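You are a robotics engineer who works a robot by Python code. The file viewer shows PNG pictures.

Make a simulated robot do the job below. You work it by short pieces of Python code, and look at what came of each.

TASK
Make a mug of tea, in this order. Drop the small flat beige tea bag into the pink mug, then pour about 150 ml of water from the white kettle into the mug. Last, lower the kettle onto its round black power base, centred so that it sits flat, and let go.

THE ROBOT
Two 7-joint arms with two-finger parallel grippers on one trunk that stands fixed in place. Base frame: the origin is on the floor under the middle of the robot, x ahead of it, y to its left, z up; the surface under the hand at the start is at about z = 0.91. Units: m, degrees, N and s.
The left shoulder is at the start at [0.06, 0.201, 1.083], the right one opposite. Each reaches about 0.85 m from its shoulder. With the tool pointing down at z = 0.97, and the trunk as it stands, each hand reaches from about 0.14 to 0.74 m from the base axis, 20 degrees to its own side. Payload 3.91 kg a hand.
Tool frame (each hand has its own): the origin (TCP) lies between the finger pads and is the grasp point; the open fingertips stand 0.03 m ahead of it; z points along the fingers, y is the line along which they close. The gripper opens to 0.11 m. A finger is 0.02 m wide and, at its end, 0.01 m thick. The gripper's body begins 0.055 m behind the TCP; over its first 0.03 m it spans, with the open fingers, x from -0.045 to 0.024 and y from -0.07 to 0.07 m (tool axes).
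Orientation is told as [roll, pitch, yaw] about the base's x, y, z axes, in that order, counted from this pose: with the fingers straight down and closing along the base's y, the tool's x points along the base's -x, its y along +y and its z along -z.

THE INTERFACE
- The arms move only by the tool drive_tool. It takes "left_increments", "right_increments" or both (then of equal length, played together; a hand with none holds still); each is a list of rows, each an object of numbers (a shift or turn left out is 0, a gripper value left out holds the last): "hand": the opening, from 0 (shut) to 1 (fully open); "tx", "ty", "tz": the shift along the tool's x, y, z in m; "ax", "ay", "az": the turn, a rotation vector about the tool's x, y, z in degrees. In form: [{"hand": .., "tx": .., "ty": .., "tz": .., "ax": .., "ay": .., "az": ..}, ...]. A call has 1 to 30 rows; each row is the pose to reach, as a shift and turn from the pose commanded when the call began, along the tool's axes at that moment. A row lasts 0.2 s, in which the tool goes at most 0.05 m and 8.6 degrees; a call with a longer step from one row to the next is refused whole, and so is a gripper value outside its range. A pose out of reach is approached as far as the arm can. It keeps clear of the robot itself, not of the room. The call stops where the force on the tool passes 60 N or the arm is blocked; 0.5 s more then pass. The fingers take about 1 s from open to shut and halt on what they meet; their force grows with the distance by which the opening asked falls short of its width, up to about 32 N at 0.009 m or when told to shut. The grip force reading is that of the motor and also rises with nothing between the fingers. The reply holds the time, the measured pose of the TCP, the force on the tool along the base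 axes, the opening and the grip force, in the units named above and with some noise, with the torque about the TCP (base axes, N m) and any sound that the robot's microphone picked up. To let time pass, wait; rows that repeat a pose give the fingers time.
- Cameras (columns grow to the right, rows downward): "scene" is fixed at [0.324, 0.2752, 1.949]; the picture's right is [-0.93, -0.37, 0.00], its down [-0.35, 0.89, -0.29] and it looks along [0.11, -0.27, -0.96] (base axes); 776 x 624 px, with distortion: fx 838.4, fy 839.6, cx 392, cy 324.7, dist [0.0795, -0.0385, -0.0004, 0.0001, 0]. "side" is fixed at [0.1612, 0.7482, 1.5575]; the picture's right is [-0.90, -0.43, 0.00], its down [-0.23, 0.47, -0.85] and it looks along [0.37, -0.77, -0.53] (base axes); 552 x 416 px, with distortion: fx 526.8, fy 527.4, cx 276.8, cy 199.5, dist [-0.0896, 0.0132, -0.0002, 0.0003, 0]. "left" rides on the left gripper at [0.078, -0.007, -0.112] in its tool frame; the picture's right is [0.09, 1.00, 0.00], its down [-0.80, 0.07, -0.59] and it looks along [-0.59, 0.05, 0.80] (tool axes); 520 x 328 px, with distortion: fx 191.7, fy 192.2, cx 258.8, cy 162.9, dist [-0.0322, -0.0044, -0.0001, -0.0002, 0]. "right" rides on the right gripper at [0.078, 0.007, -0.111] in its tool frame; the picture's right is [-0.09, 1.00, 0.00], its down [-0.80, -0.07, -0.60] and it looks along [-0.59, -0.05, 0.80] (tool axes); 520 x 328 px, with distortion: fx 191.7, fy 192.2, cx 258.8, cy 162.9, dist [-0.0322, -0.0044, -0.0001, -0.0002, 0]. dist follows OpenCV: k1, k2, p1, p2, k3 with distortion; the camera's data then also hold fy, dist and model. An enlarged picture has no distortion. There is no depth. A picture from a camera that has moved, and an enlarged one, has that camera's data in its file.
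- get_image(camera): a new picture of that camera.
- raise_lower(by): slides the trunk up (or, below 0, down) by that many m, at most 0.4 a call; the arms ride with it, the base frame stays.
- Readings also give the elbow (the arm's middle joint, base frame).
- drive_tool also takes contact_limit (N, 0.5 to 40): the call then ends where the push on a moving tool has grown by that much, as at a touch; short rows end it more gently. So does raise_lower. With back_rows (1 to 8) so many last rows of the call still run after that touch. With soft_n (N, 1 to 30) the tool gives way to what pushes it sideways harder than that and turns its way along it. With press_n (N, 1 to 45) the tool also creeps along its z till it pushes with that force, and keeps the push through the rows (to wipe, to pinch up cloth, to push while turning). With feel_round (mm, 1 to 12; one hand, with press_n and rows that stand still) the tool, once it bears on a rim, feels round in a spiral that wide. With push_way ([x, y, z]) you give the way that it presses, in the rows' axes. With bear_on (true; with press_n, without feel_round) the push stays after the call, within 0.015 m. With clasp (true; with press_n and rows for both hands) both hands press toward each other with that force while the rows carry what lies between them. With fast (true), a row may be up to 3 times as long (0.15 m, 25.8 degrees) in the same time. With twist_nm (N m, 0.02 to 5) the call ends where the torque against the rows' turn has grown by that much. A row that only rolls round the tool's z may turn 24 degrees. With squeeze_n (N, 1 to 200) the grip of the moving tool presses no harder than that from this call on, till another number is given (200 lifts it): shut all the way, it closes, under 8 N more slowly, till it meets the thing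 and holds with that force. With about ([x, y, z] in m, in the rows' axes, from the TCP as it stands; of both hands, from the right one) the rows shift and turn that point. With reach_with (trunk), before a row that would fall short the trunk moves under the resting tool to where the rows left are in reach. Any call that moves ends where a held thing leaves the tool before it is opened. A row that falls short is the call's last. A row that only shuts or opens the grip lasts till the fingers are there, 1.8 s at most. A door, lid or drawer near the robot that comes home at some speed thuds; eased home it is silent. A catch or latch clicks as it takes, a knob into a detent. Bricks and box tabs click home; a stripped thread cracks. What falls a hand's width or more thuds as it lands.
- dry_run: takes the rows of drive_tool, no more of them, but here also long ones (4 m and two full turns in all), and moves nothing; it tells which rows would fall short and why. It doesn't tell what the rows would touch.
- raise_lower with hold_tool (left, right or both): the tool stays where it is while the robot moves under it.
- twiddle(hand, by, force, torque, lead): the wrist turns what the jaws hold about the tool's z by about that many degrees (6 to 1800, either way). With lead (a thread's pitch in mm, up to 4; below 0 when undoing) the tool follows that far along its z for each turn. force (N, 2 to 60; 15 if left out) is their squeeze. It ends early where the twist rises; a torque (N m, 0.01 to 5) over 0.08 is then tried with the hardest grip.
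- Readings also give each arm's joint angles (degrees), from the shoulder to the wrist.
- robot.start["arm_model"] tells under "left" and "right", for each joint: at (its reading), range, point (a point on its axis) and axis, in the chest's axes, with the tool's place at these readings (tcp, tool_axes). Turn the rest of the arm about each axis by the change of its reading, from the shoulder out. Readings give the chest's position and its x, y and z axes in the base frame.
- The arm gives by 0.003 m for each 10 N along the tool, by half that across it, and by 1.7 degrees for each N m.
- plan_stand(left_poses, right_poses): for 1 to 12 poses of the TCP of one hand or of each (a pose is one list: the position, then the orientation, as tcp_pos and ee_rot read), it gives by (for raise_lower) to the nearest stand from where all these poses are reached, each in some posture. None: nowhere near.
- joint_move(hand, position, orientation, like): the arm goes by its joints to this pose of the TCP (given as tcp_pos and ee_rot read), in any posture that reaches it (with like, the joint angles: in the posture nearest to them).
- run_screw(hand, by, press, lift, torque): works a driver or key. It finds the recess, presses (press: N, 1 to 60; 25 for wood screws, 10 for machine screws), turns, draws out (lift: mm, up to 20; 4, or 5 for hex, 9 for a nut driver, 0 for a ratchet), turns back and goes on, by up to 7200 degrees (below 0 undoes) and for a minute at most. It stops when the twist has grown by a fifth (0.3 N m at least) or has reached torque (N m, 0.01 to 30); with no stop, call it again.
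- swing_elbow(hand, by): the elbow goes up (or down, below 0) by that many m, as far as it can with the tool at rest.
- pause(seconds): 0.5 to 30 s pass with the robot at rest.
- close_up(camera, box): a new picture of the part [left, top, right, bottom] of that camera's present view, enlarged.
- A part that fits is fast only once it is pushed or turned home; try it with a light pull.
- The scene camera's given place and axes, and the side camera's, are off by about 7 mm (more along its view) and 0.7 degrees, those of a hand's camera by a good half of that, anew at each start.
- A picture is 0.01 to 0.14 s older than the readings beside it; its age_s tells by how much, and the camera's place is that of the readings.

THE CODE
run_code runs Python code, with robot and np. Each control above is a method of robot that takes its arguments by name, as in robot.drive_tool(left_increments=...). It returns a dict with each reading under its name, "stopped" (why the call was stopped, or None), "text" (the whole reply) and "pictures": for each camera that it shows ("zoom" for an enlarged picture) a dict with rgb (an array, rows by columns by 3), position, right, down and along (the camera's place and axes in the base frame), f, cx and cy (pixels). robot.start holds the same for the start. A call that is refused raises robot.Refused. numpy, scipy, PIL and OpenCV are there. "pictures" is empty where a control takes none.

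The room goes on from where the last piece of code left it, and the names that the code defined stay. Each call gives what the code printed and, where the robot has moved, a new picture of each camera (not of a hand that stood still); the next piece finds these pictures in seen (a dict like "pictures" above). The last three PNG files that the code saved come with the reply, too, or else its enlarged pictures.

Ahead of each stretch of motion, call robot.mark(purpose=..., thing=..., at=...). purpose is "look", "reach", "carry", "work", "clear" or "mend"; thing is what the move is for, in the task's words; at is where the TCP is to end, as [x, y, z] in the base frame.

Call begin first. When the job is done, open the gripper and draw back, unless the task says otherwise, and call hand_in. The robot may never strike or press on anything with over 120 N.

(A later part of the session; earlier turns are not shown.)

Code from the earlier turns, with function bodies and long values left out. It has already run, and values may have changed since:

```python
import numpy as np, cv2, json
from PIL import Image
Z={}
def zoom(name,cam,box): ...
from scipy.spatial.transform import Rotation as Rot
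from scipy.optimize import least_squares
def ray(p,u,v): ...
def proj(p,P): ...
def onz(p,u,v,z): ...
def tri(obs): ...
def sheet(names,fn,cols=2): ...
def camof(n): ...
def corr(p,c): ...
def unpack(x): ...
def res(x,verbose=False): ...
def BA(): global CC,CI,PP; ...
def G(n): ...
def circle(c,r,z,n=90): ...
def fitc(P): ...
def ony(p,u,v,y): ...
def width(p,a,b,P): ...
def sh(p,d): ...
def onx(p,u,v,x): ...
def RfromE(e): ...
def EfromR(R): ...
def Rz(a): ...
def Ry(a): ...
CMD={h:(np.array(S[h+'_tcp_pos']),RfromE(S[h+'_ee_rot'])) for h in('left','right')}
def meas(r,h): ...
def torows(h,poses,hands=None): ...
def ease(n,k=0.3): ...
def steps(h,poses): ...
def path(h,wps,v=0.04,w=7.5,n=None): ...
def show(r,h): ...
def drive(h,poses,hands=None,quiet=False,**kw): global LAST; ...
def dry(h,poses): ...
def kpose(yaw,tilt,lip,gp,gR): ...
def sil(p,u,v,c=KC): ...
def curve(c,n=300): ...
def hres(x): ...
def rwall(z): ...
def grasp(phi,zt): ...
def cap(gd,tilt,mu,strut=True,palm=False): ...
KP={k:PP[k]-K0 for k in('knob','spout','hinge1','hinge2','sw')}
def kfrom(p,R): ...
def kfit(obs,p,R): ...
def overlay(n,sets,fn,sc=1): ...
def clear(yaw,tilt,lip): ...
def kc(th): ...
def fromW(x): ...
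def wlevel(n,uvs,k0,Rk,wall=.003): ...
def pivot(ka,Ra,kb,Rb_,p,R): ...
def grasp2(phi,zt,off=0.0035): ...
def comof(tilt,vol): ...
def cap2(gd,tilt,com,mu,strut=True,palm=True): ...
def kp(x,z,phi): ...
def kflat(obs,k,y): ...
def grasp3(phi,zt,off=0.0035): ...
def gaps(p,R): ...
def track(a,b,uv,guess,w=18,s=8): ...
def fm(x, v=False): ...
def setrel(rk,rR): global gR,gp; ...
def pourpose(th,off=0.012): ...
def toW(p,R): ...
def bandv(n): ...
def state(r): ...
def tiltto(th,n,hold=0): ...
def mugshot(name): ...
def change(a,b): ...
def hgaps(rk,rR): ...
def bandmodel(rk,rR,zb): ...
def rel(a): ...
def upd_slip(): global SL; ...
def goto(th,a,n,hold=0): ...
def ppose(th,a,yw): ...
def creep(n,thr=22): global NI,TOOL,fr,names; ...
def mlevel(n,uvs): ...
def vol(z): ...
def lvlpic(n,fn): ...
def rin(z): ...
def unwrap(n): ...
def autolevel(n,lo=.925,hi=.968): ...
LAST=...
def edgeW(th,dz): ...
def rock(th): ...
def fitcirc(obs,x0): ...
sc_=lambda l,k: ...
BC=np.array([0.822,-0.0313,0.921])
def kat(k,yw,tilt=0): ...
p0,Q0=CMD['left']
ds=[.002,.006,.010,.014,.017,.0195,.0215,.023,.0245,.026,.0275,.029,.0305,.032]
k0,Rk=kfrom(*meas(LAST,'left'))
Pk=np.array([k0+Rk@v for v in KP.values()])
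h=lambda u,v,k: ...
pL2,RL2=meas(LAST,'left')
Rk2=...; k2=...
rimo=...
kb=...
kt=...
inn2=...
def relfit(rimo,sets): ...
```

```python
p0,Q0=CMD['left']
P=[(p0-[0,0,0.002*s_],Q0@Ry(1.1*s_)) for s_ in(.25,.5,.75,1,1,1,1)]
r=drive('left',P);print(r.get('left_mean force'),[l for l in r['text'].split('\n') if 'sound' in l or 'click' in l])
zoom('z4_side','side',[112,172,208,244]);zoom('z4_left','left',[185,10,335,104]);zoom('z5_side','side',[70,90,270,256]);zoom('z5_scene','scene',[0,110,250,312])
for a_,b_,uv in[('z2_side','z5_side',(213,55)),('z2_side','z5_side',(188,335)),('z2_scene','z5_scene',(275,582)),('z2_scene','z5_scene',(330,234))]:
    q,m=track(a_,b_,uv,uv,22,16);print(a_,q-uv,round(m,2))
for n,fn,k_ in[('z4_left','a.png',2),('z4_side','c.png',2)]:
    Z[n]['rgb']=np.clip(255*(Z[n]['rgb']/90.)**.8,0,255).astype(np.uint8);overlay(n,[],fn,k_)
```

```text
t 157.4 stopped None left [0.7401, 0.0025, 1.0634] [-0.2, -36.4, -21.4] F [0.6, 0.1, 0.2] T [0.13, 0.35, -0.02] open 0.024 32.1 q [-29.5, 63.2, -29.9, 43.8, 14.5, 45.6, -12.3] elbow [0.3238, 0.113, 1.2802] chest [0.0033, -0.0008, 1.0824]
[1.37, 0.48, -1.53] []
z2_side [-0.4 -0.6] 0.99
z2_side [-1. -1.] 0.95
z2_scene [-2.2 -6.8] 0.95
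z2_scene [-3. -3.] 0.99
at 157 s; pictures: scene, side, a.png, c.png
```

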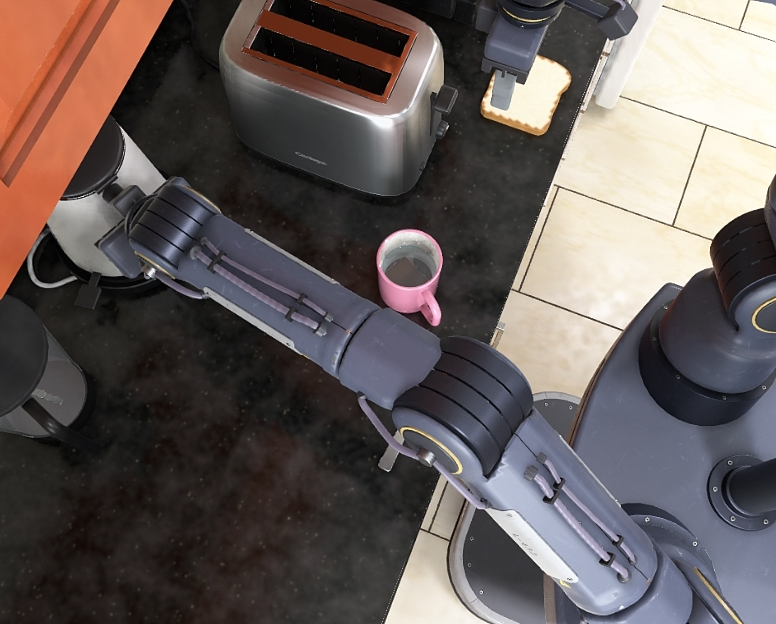

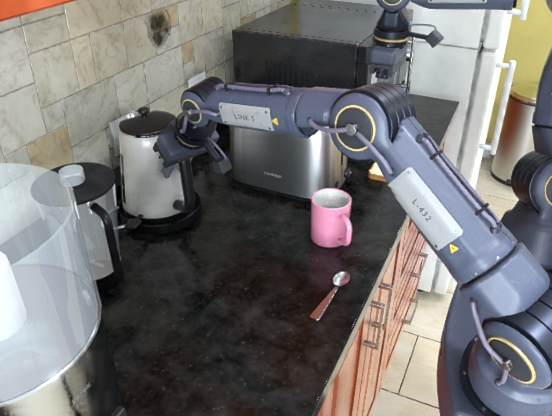

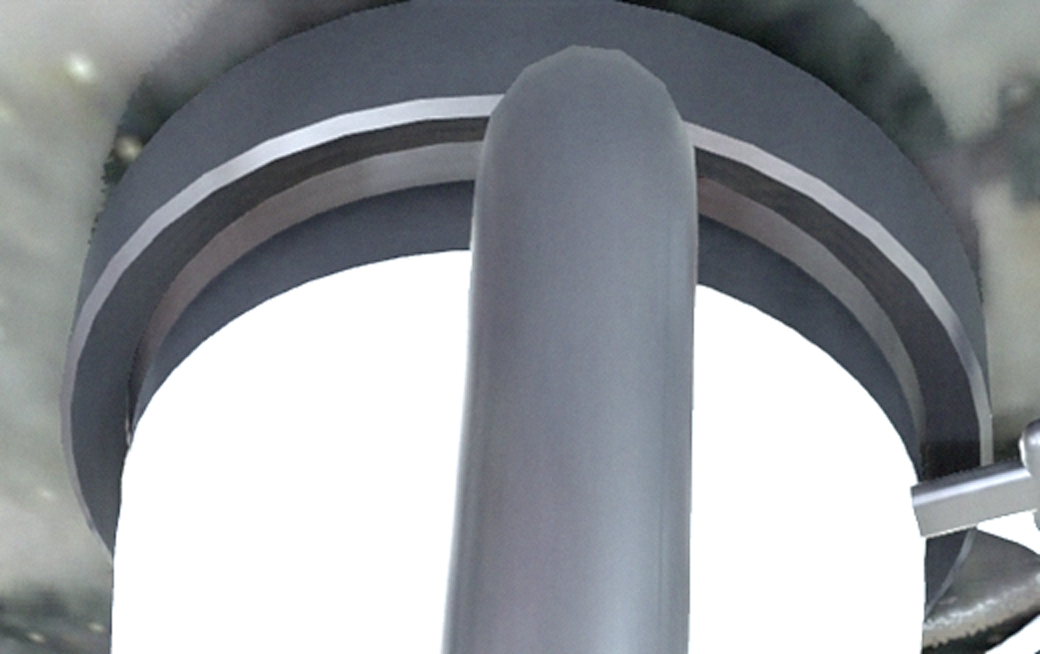

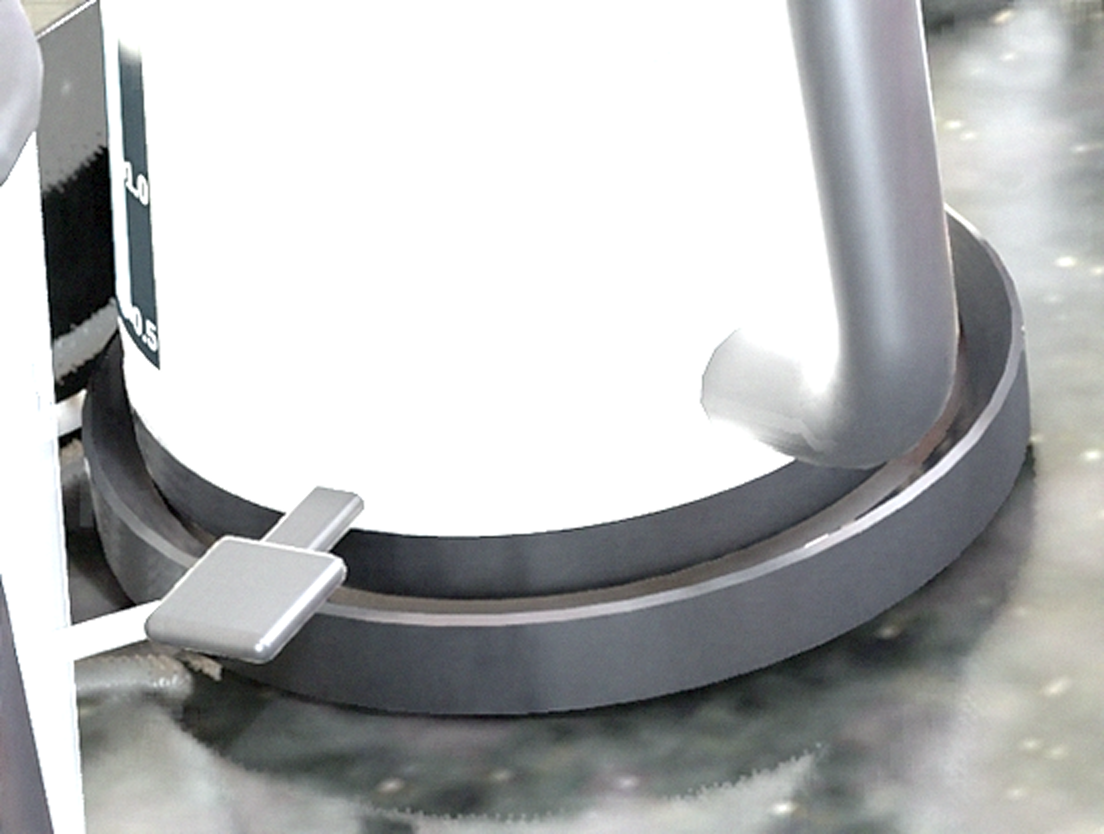

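```python
zoom('z4_scene','scene',[35,205,165,310]);Z['z4_scene']['rgb']=np.clip(255*(Z['z4_scene']['rgb']/90.)**.8,0,255).astype(np.uint8)
qa,m1=track('z3_side','z4_side',(126,302),(123,299),55,6);qb,m2=track('z3_scene','z4_scene',(335,490),(330,480),85,16)
print(qa-(126,302),m1,qb-(335,490),m2)
Xs=k2+Rk2@KP['sw']
def J(n,X): return np.array([(proj(G(n),X+e*1e-3)-proj(G(n),X))[0] for e in np.eye(3)]).T
Am=np.vstack([J('z3_side',Xs),J('z3_scene',Xs)]);bm=np.r_[qa-(126,302),qb-(335,490)];sol=np.linalg.lstsq(Am,bm,rcond=None);print('switch moved mm',sol[0],Am@sol[0]-bm)
for nm,uv in[('gauge',(70,165)),('handle root',(375,195)),('rim R',(500,200)),('rim front',(250,335)),('rim L',(45,225))]:
    q,m=track('z3_side','z4_side',uv,uv,20,6);print(nm,q-uv,round(m,2))
for nm,uv in[('rim',(480,515)),('rim L',(140,330)),('cord',(80,480))]:
    q,m=track('z3_scene','z4_scene',uv,uv,26,8);print(nm,q-uv,round(m,2))
print(J('z3_side',Xs))
zoom('z6_right','right',[290,150,420,232]);Z['z6_right']['rgb']=np.clip(255*(Z['z6_right']['rgb']/160.)**.7,0,255).astype(np.uint8);overlay('z6_right',[(circle(BC,.0905,.9295,30),(255,0,0))],'a.png',2)
overlay('z4_scene',[],'b.png',1.3)
Image.fromarray(cv2.resize(np.clip(255*(Z['pb_right']['rgb']/120.)**.9,0,255).astype(np.uint8),None,fx=2,fy=2)).save('c.png')
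```

```text
[-2.4 -2.6] 0.9566090106964111 [-6.8 -4. ] 0.9124917984008789
switch moved mm [ 1.3488 -0.1591  0.6798] [-0.6169 -0.1158  0.3571 -0.0311]
gauge [-1.  -1.6] 0.89
handle root [-2.2 -2. ] 0.97
rim R [0. 0.] 0.99
rim front [ 0.6 -0.2] 0.89
rim L [0. 0.] 0.99
rim [0. 0.] 0.99
rim L [0. 0.] 0.99
cord [0. 0.] 1.0
[[-2.2428 -1.792  -0.4075]
 [-0.6817  1.4337 -2.3069]]
at 157 s; pictures: a.png, b.png, c.png
```

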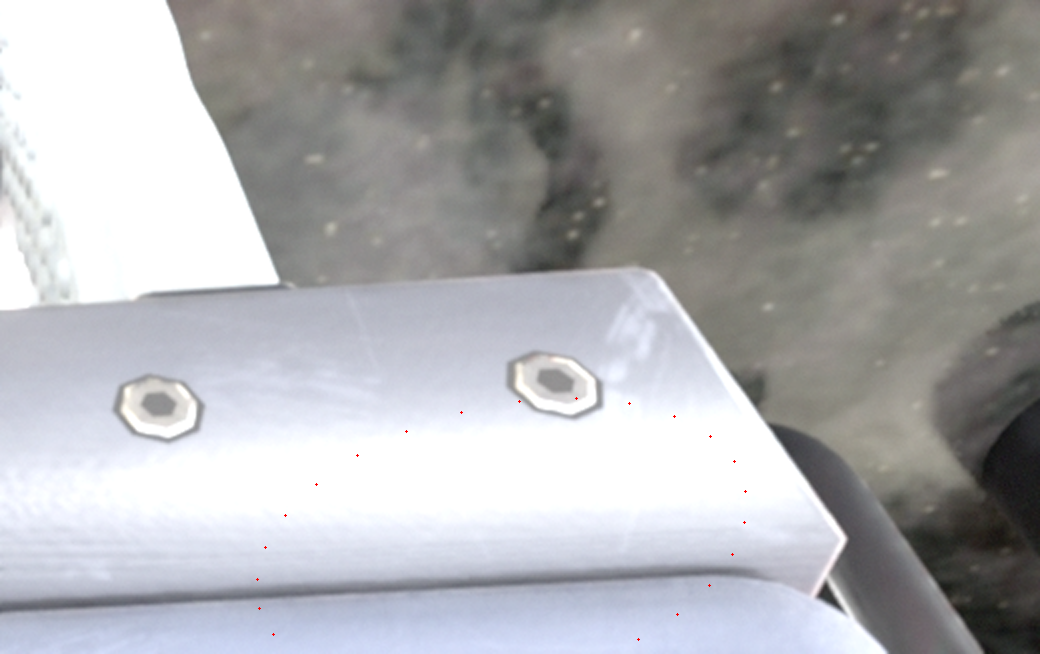

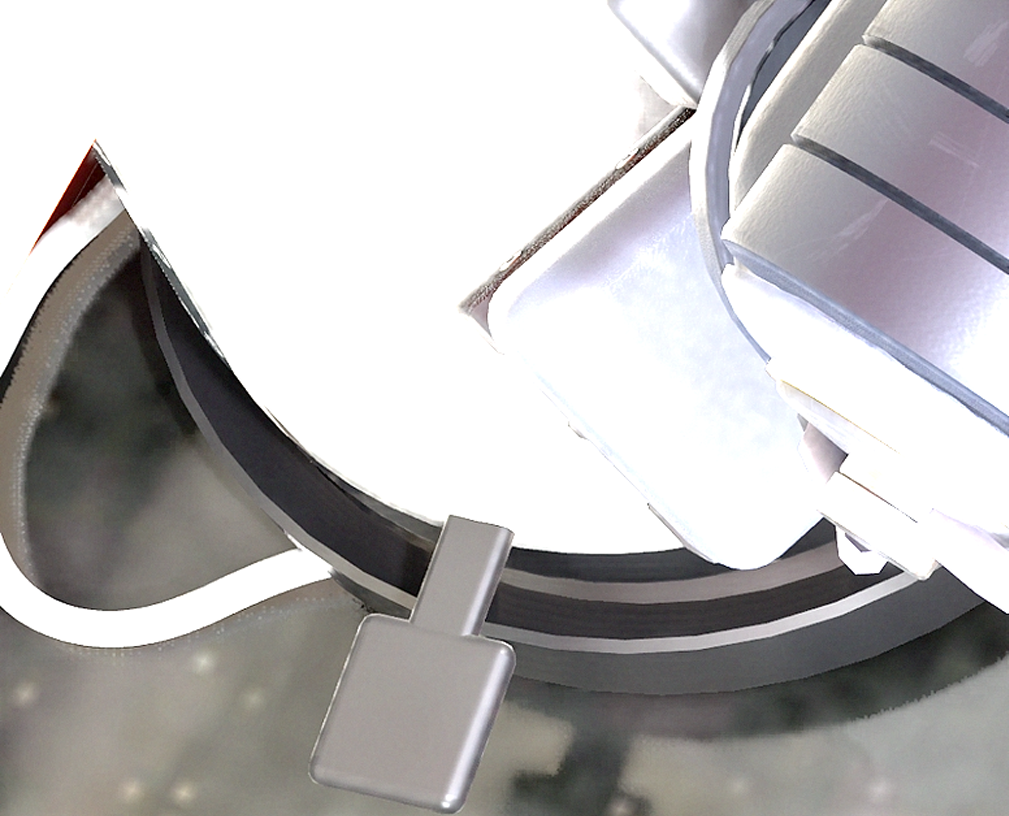

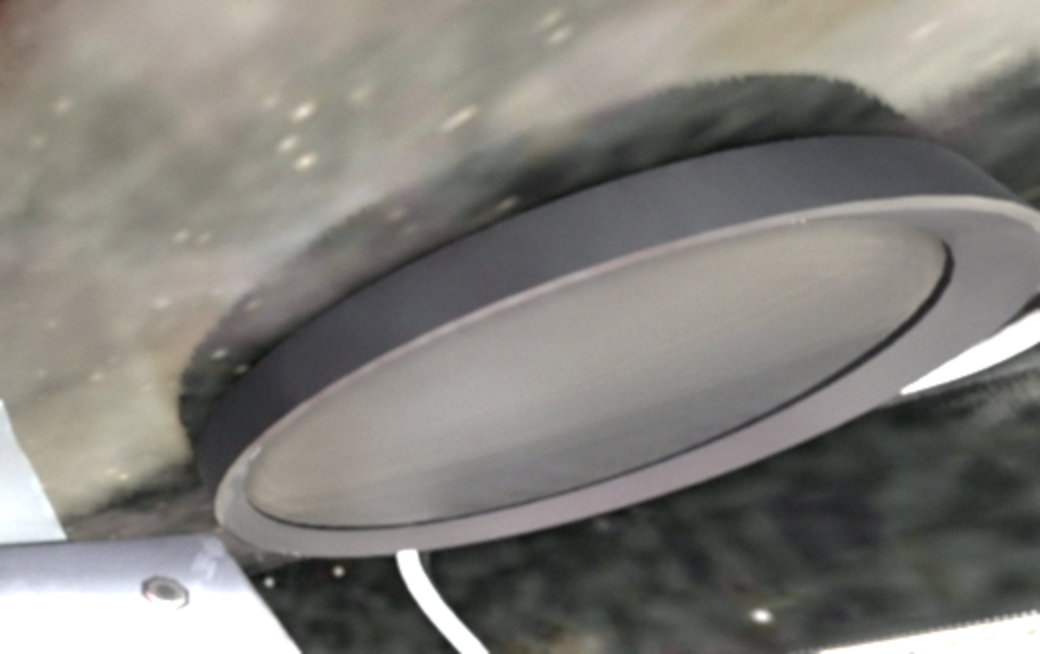

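```python
robot.mark(purpose='clear',thing='white kettle',at=[0.56,0.09,1.17])
r=drive('left',[CMD['left']],[0.5]);print([l for l in r['text'].split('\n') if 'sound' in l or 'click' in l or 'thud' in l])
zoom('z7_side','side',[112,172,208,244]);zoom('z7_left','left',[185,10,335,104]);zoom('z8_side','side',[70,90,270,256]);zoom('z8_scene','scene',[0,110,250,312]);zoom('z7_scene','scene',[35,205,165,310])
for a_,b_,uv in[('z5_side','z8_side',(213,55)),('z5_side','z8_side',(187,334)),('z5_scene','z8_scene',(273,578)),('z5_scene','z8_scene',(327,231))]:
    q,m=track(a_,b_,uv,uv,30,20);print(a_,q-uv,round(m,2))
for n,fn,k_ in[('z7_left','a.png',2),('z7_scene','b.png',1.3),('z7_side','c.png',2)]:
    Z[n]['rgb']=np.clip(255*(Z[n]['rgb']/90.)**.8,0,255).astype(np.uint8);overlay(n,[],fn,k_)
```

```text
t 159.9 stopped None left [0.7375, 0.004, 1.0639] [0.0, -35.5, -21.2] F [0.6, 0.0, 0.7] T [-0.02, -0.04, 0.0] open 0.0548 0.0 q [-29.3, 63.4, -29.9, 43.2, 14.3, 46.9, -12.2] elbow [0.3236, 0.1137, 1.2759] chest [0.0031, -0.0008, 1.0823]
[]
z5_side [1.  0.4] 0.99
z5_side [1.2 0.4] 0.98
z5_scene [3.4 2. ] 0.91
z5_scene [3.4 1.8] 0.99
at 160 s; pictures: scene, left, side, a.png, b.png, c.png
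```

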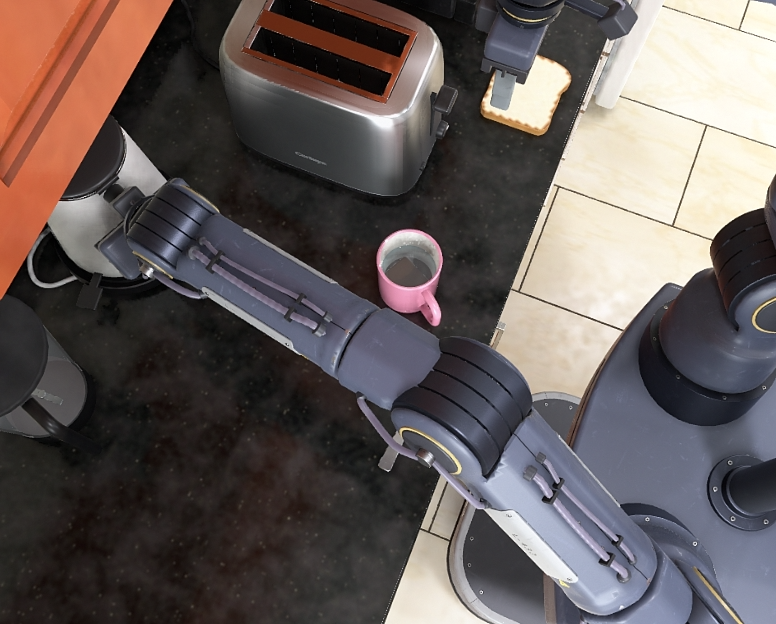

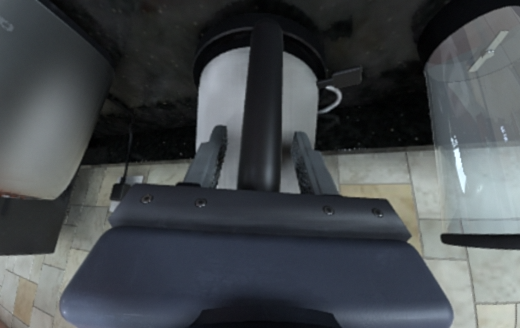

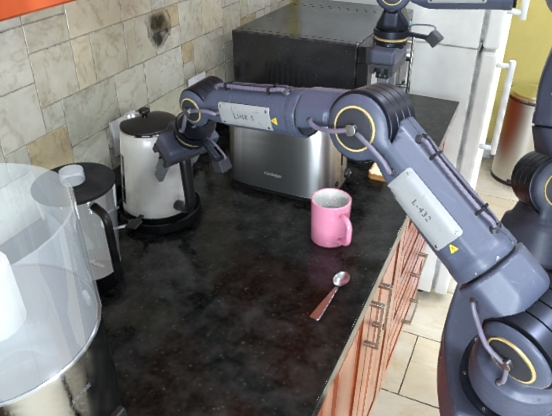

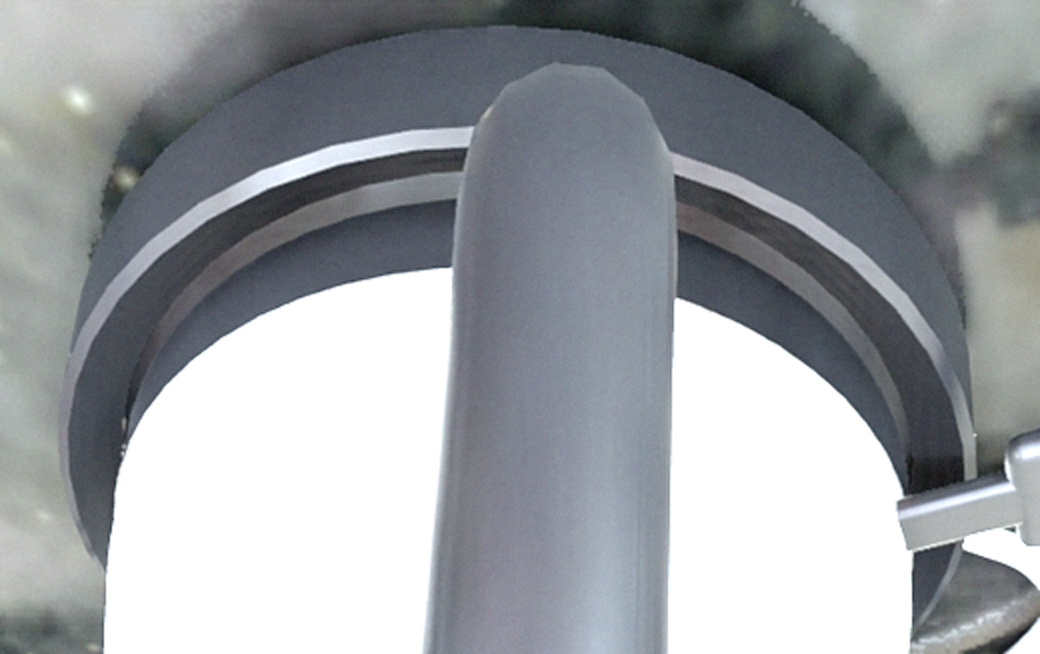

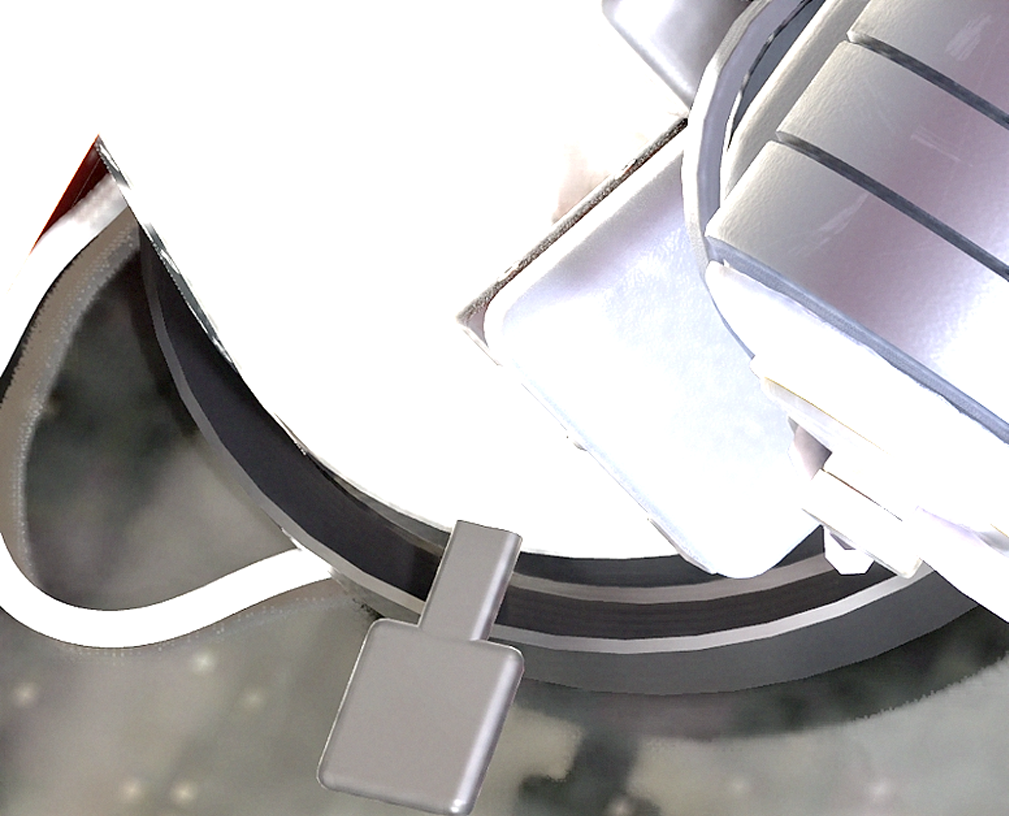

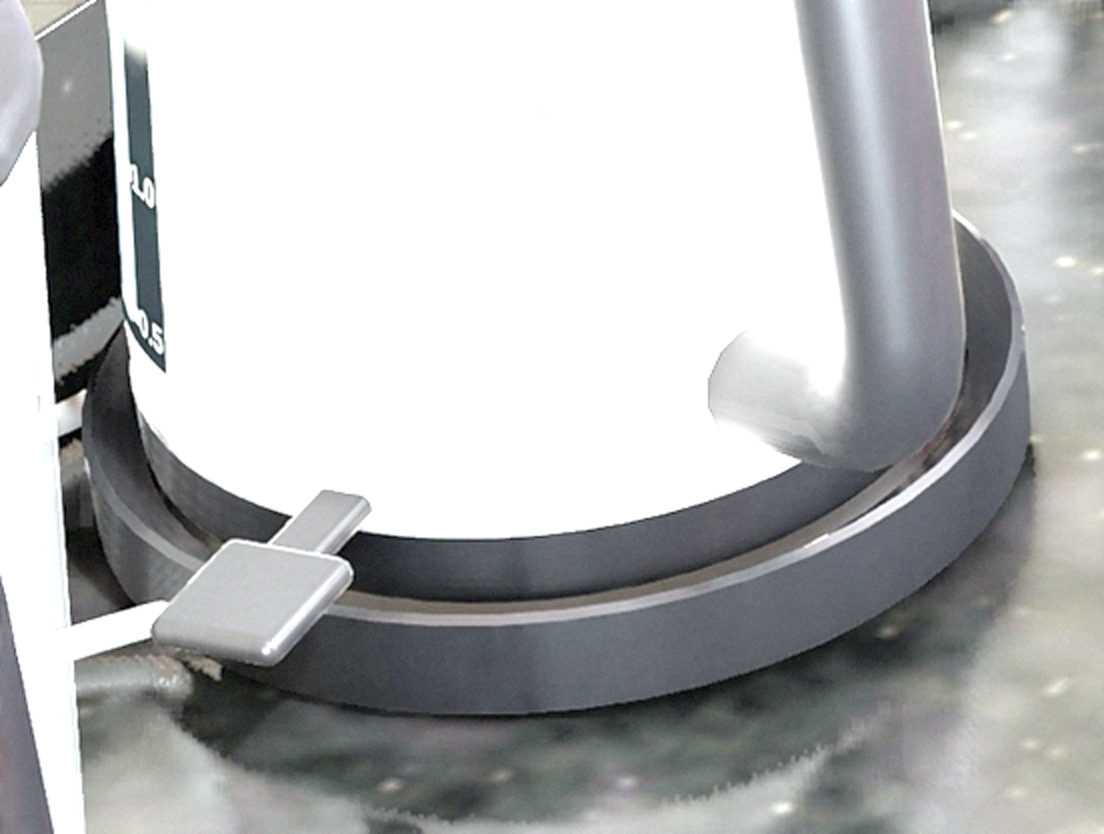

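```python
CMD['left']=meas(LAST,'left');p0,Q0=CMD['left']
pe=np.array([0.585,0.066,1.16])
P14=path('left',[(p0-0.085*Q0[:,2],Q0),(pe,Q0)],v=0.035)
robot.mark(purpose='clear',thing='white kettle',at=list(map(float,pe)))
r=drive('left',P14,list(np.minimum(1,np.linspace(.55,1.3,len(P14)))))
zoom('f1_side','side',[70,90,270,256]);zoom('f1_scene','scene',[0,110,250,312]);zoom('f1_left','left',[195,65,335,190]);zoom('f2_scene','scene',[300,185,520,362])
for a_,b_,uv in[('z8_side','f1_side',(214,55)),('z8_side','f1_side',(188,334)),('z8_scene','f1_scene',(276,580)),('z8_scene','f1_scene',(330,233))]:
    q,m=track(a_,b_,uv,uv,20,12);print(a_,q-uv,round(m,2))
for n in('f1_side','f1_scene','f1_left'): Z[n]['rgb']=np.clip(255*(Z[n]['rgb']/255.)**.6,0,255).astype(np.uint8)
sheet(['f1_side','f1_left'],'a.png');sheet(['f1_scene','f2_scene'],'b.png')
zoom('f3_left','left',[215,70,315,133]);Z['f3_left']['rgb']=np.clip(255*(Z['f3_left']['rgb']/110.)**.8,0,255).astype(np.uint8);overlay('f3_left',[],'c.png',2)
```

```text
t 162.1 stopped None left [0.5892, 0.0659, 1.1567] [0.0, -35.1, -21.4] F [-0.2, -0.1, -0.3] T [0.01, -0.01, 0.01] open 0.1101 0.1 q [-46.2, 31.2, -36.2, 82.1, 4.6, 41.8, -10.9] elbow [0.1797, 0.1816, 1.3967] chest [0.0017, -0.0004, 1.0831]
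z8_side [0. 0.] 1.0
z8_side [0. 0.] 1.0
z8_scene [-3.8 11. ] 0.87
z8_scene [0. 0.] 0.97
a.png ['f1_side', 'f1_left'] cell 600 500
b.png ['f1_scene', 'f2_scene'] cell 800 700
at 162 s; pictures: scene, left, side, a.png, b.png, c.png
```

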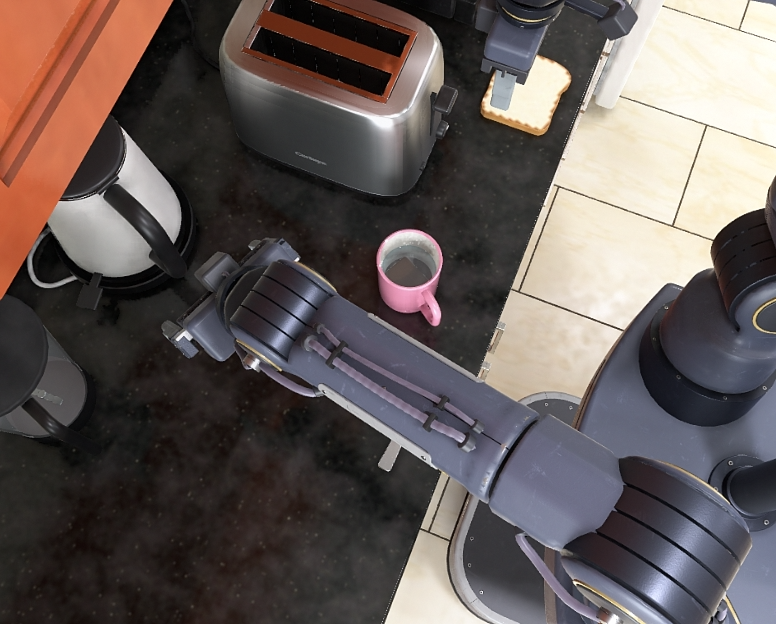

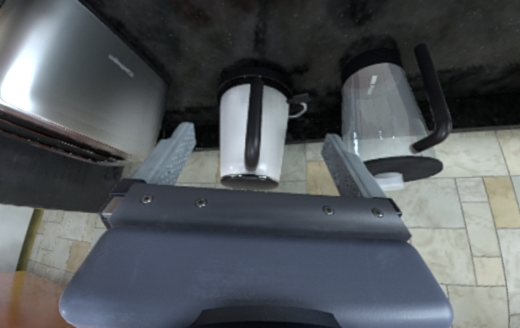

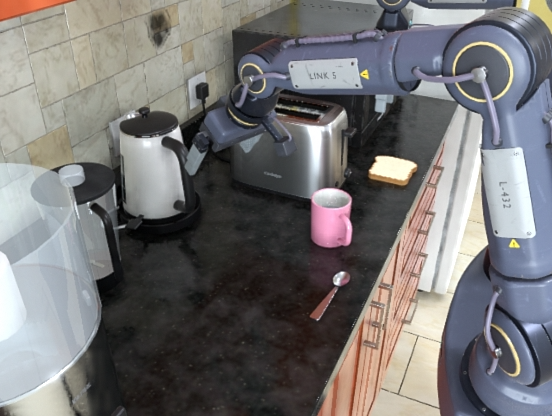

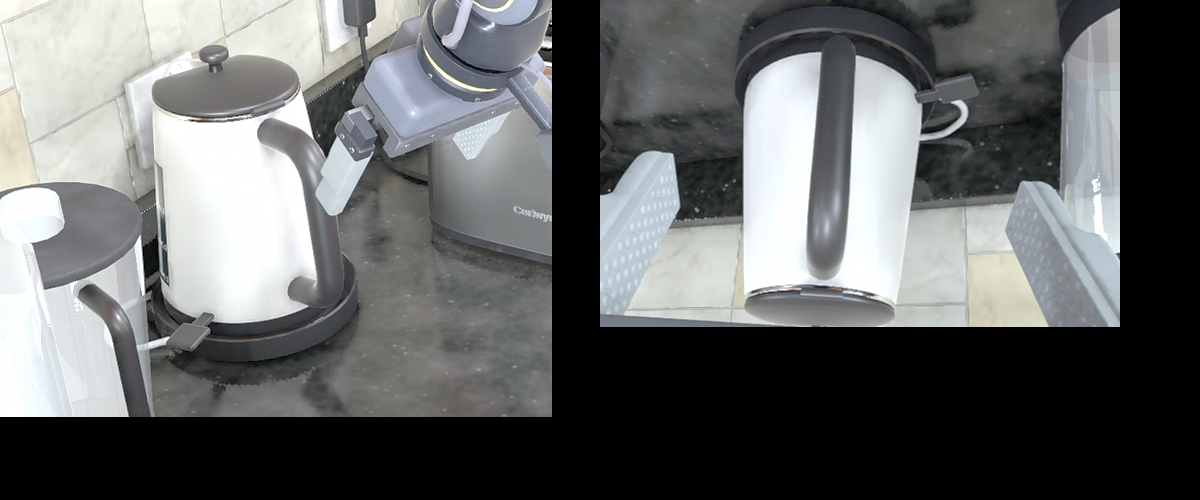

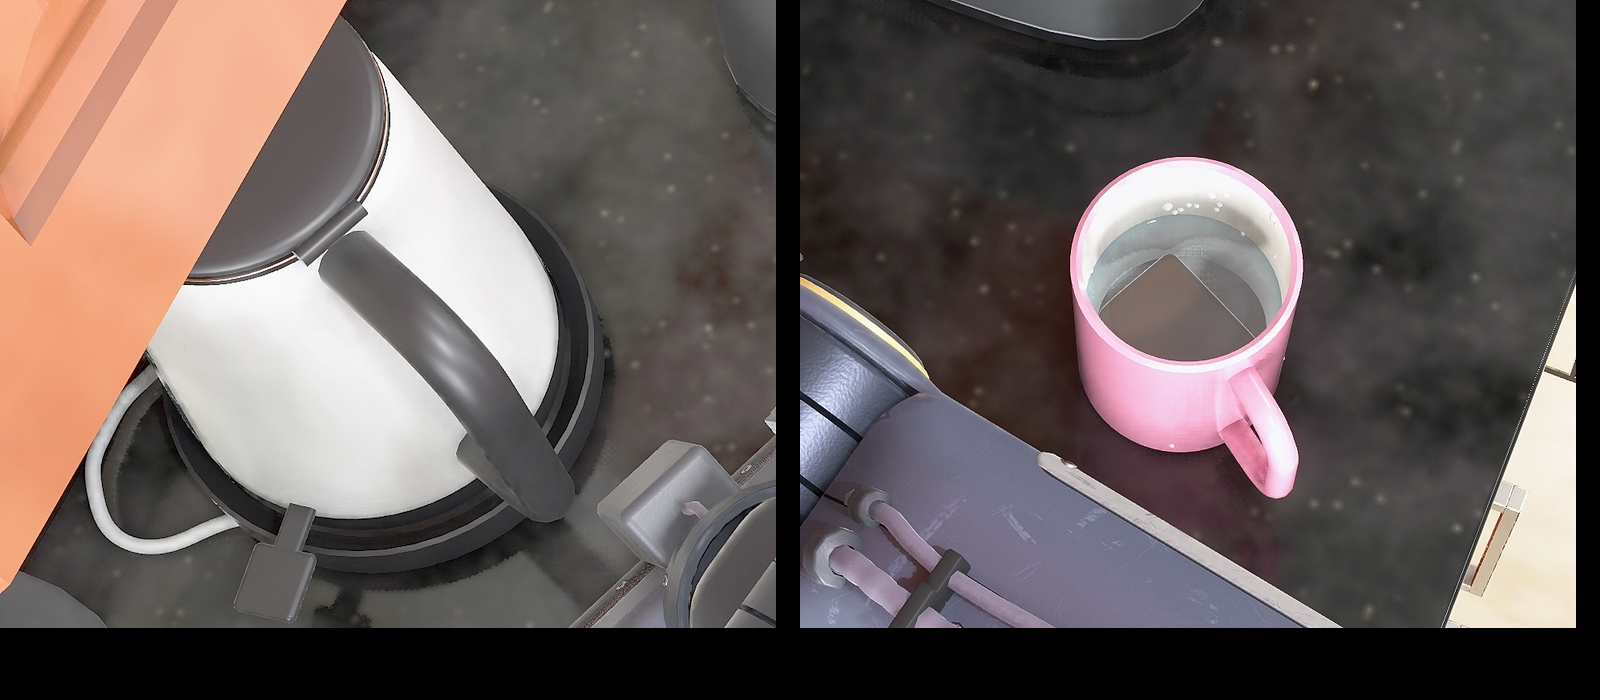

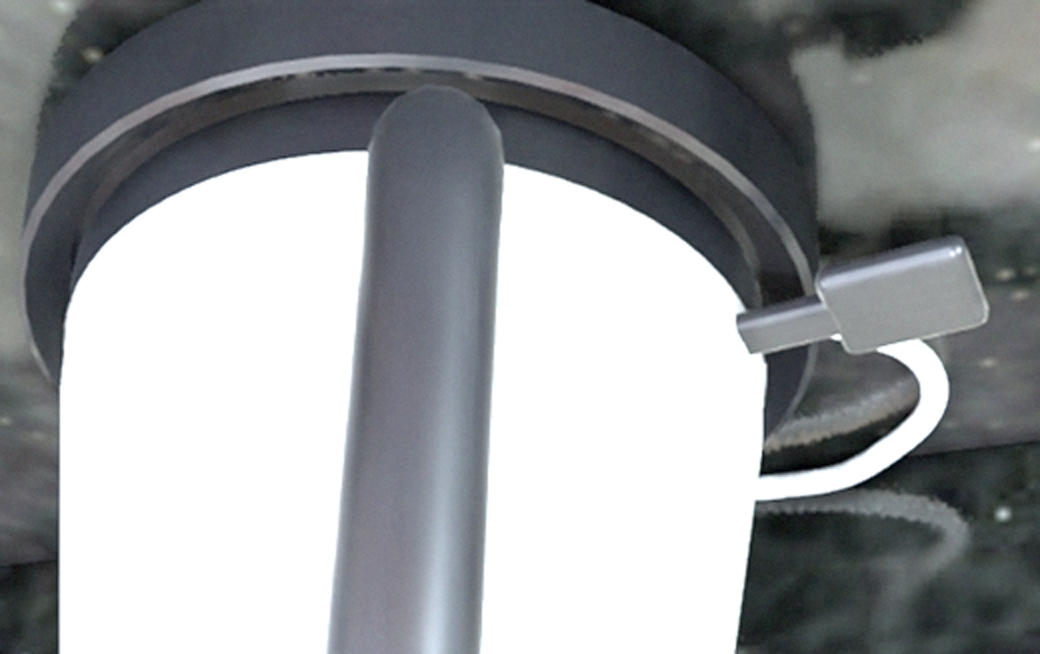

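Request:
hand_in()

```text
Handed in.
```

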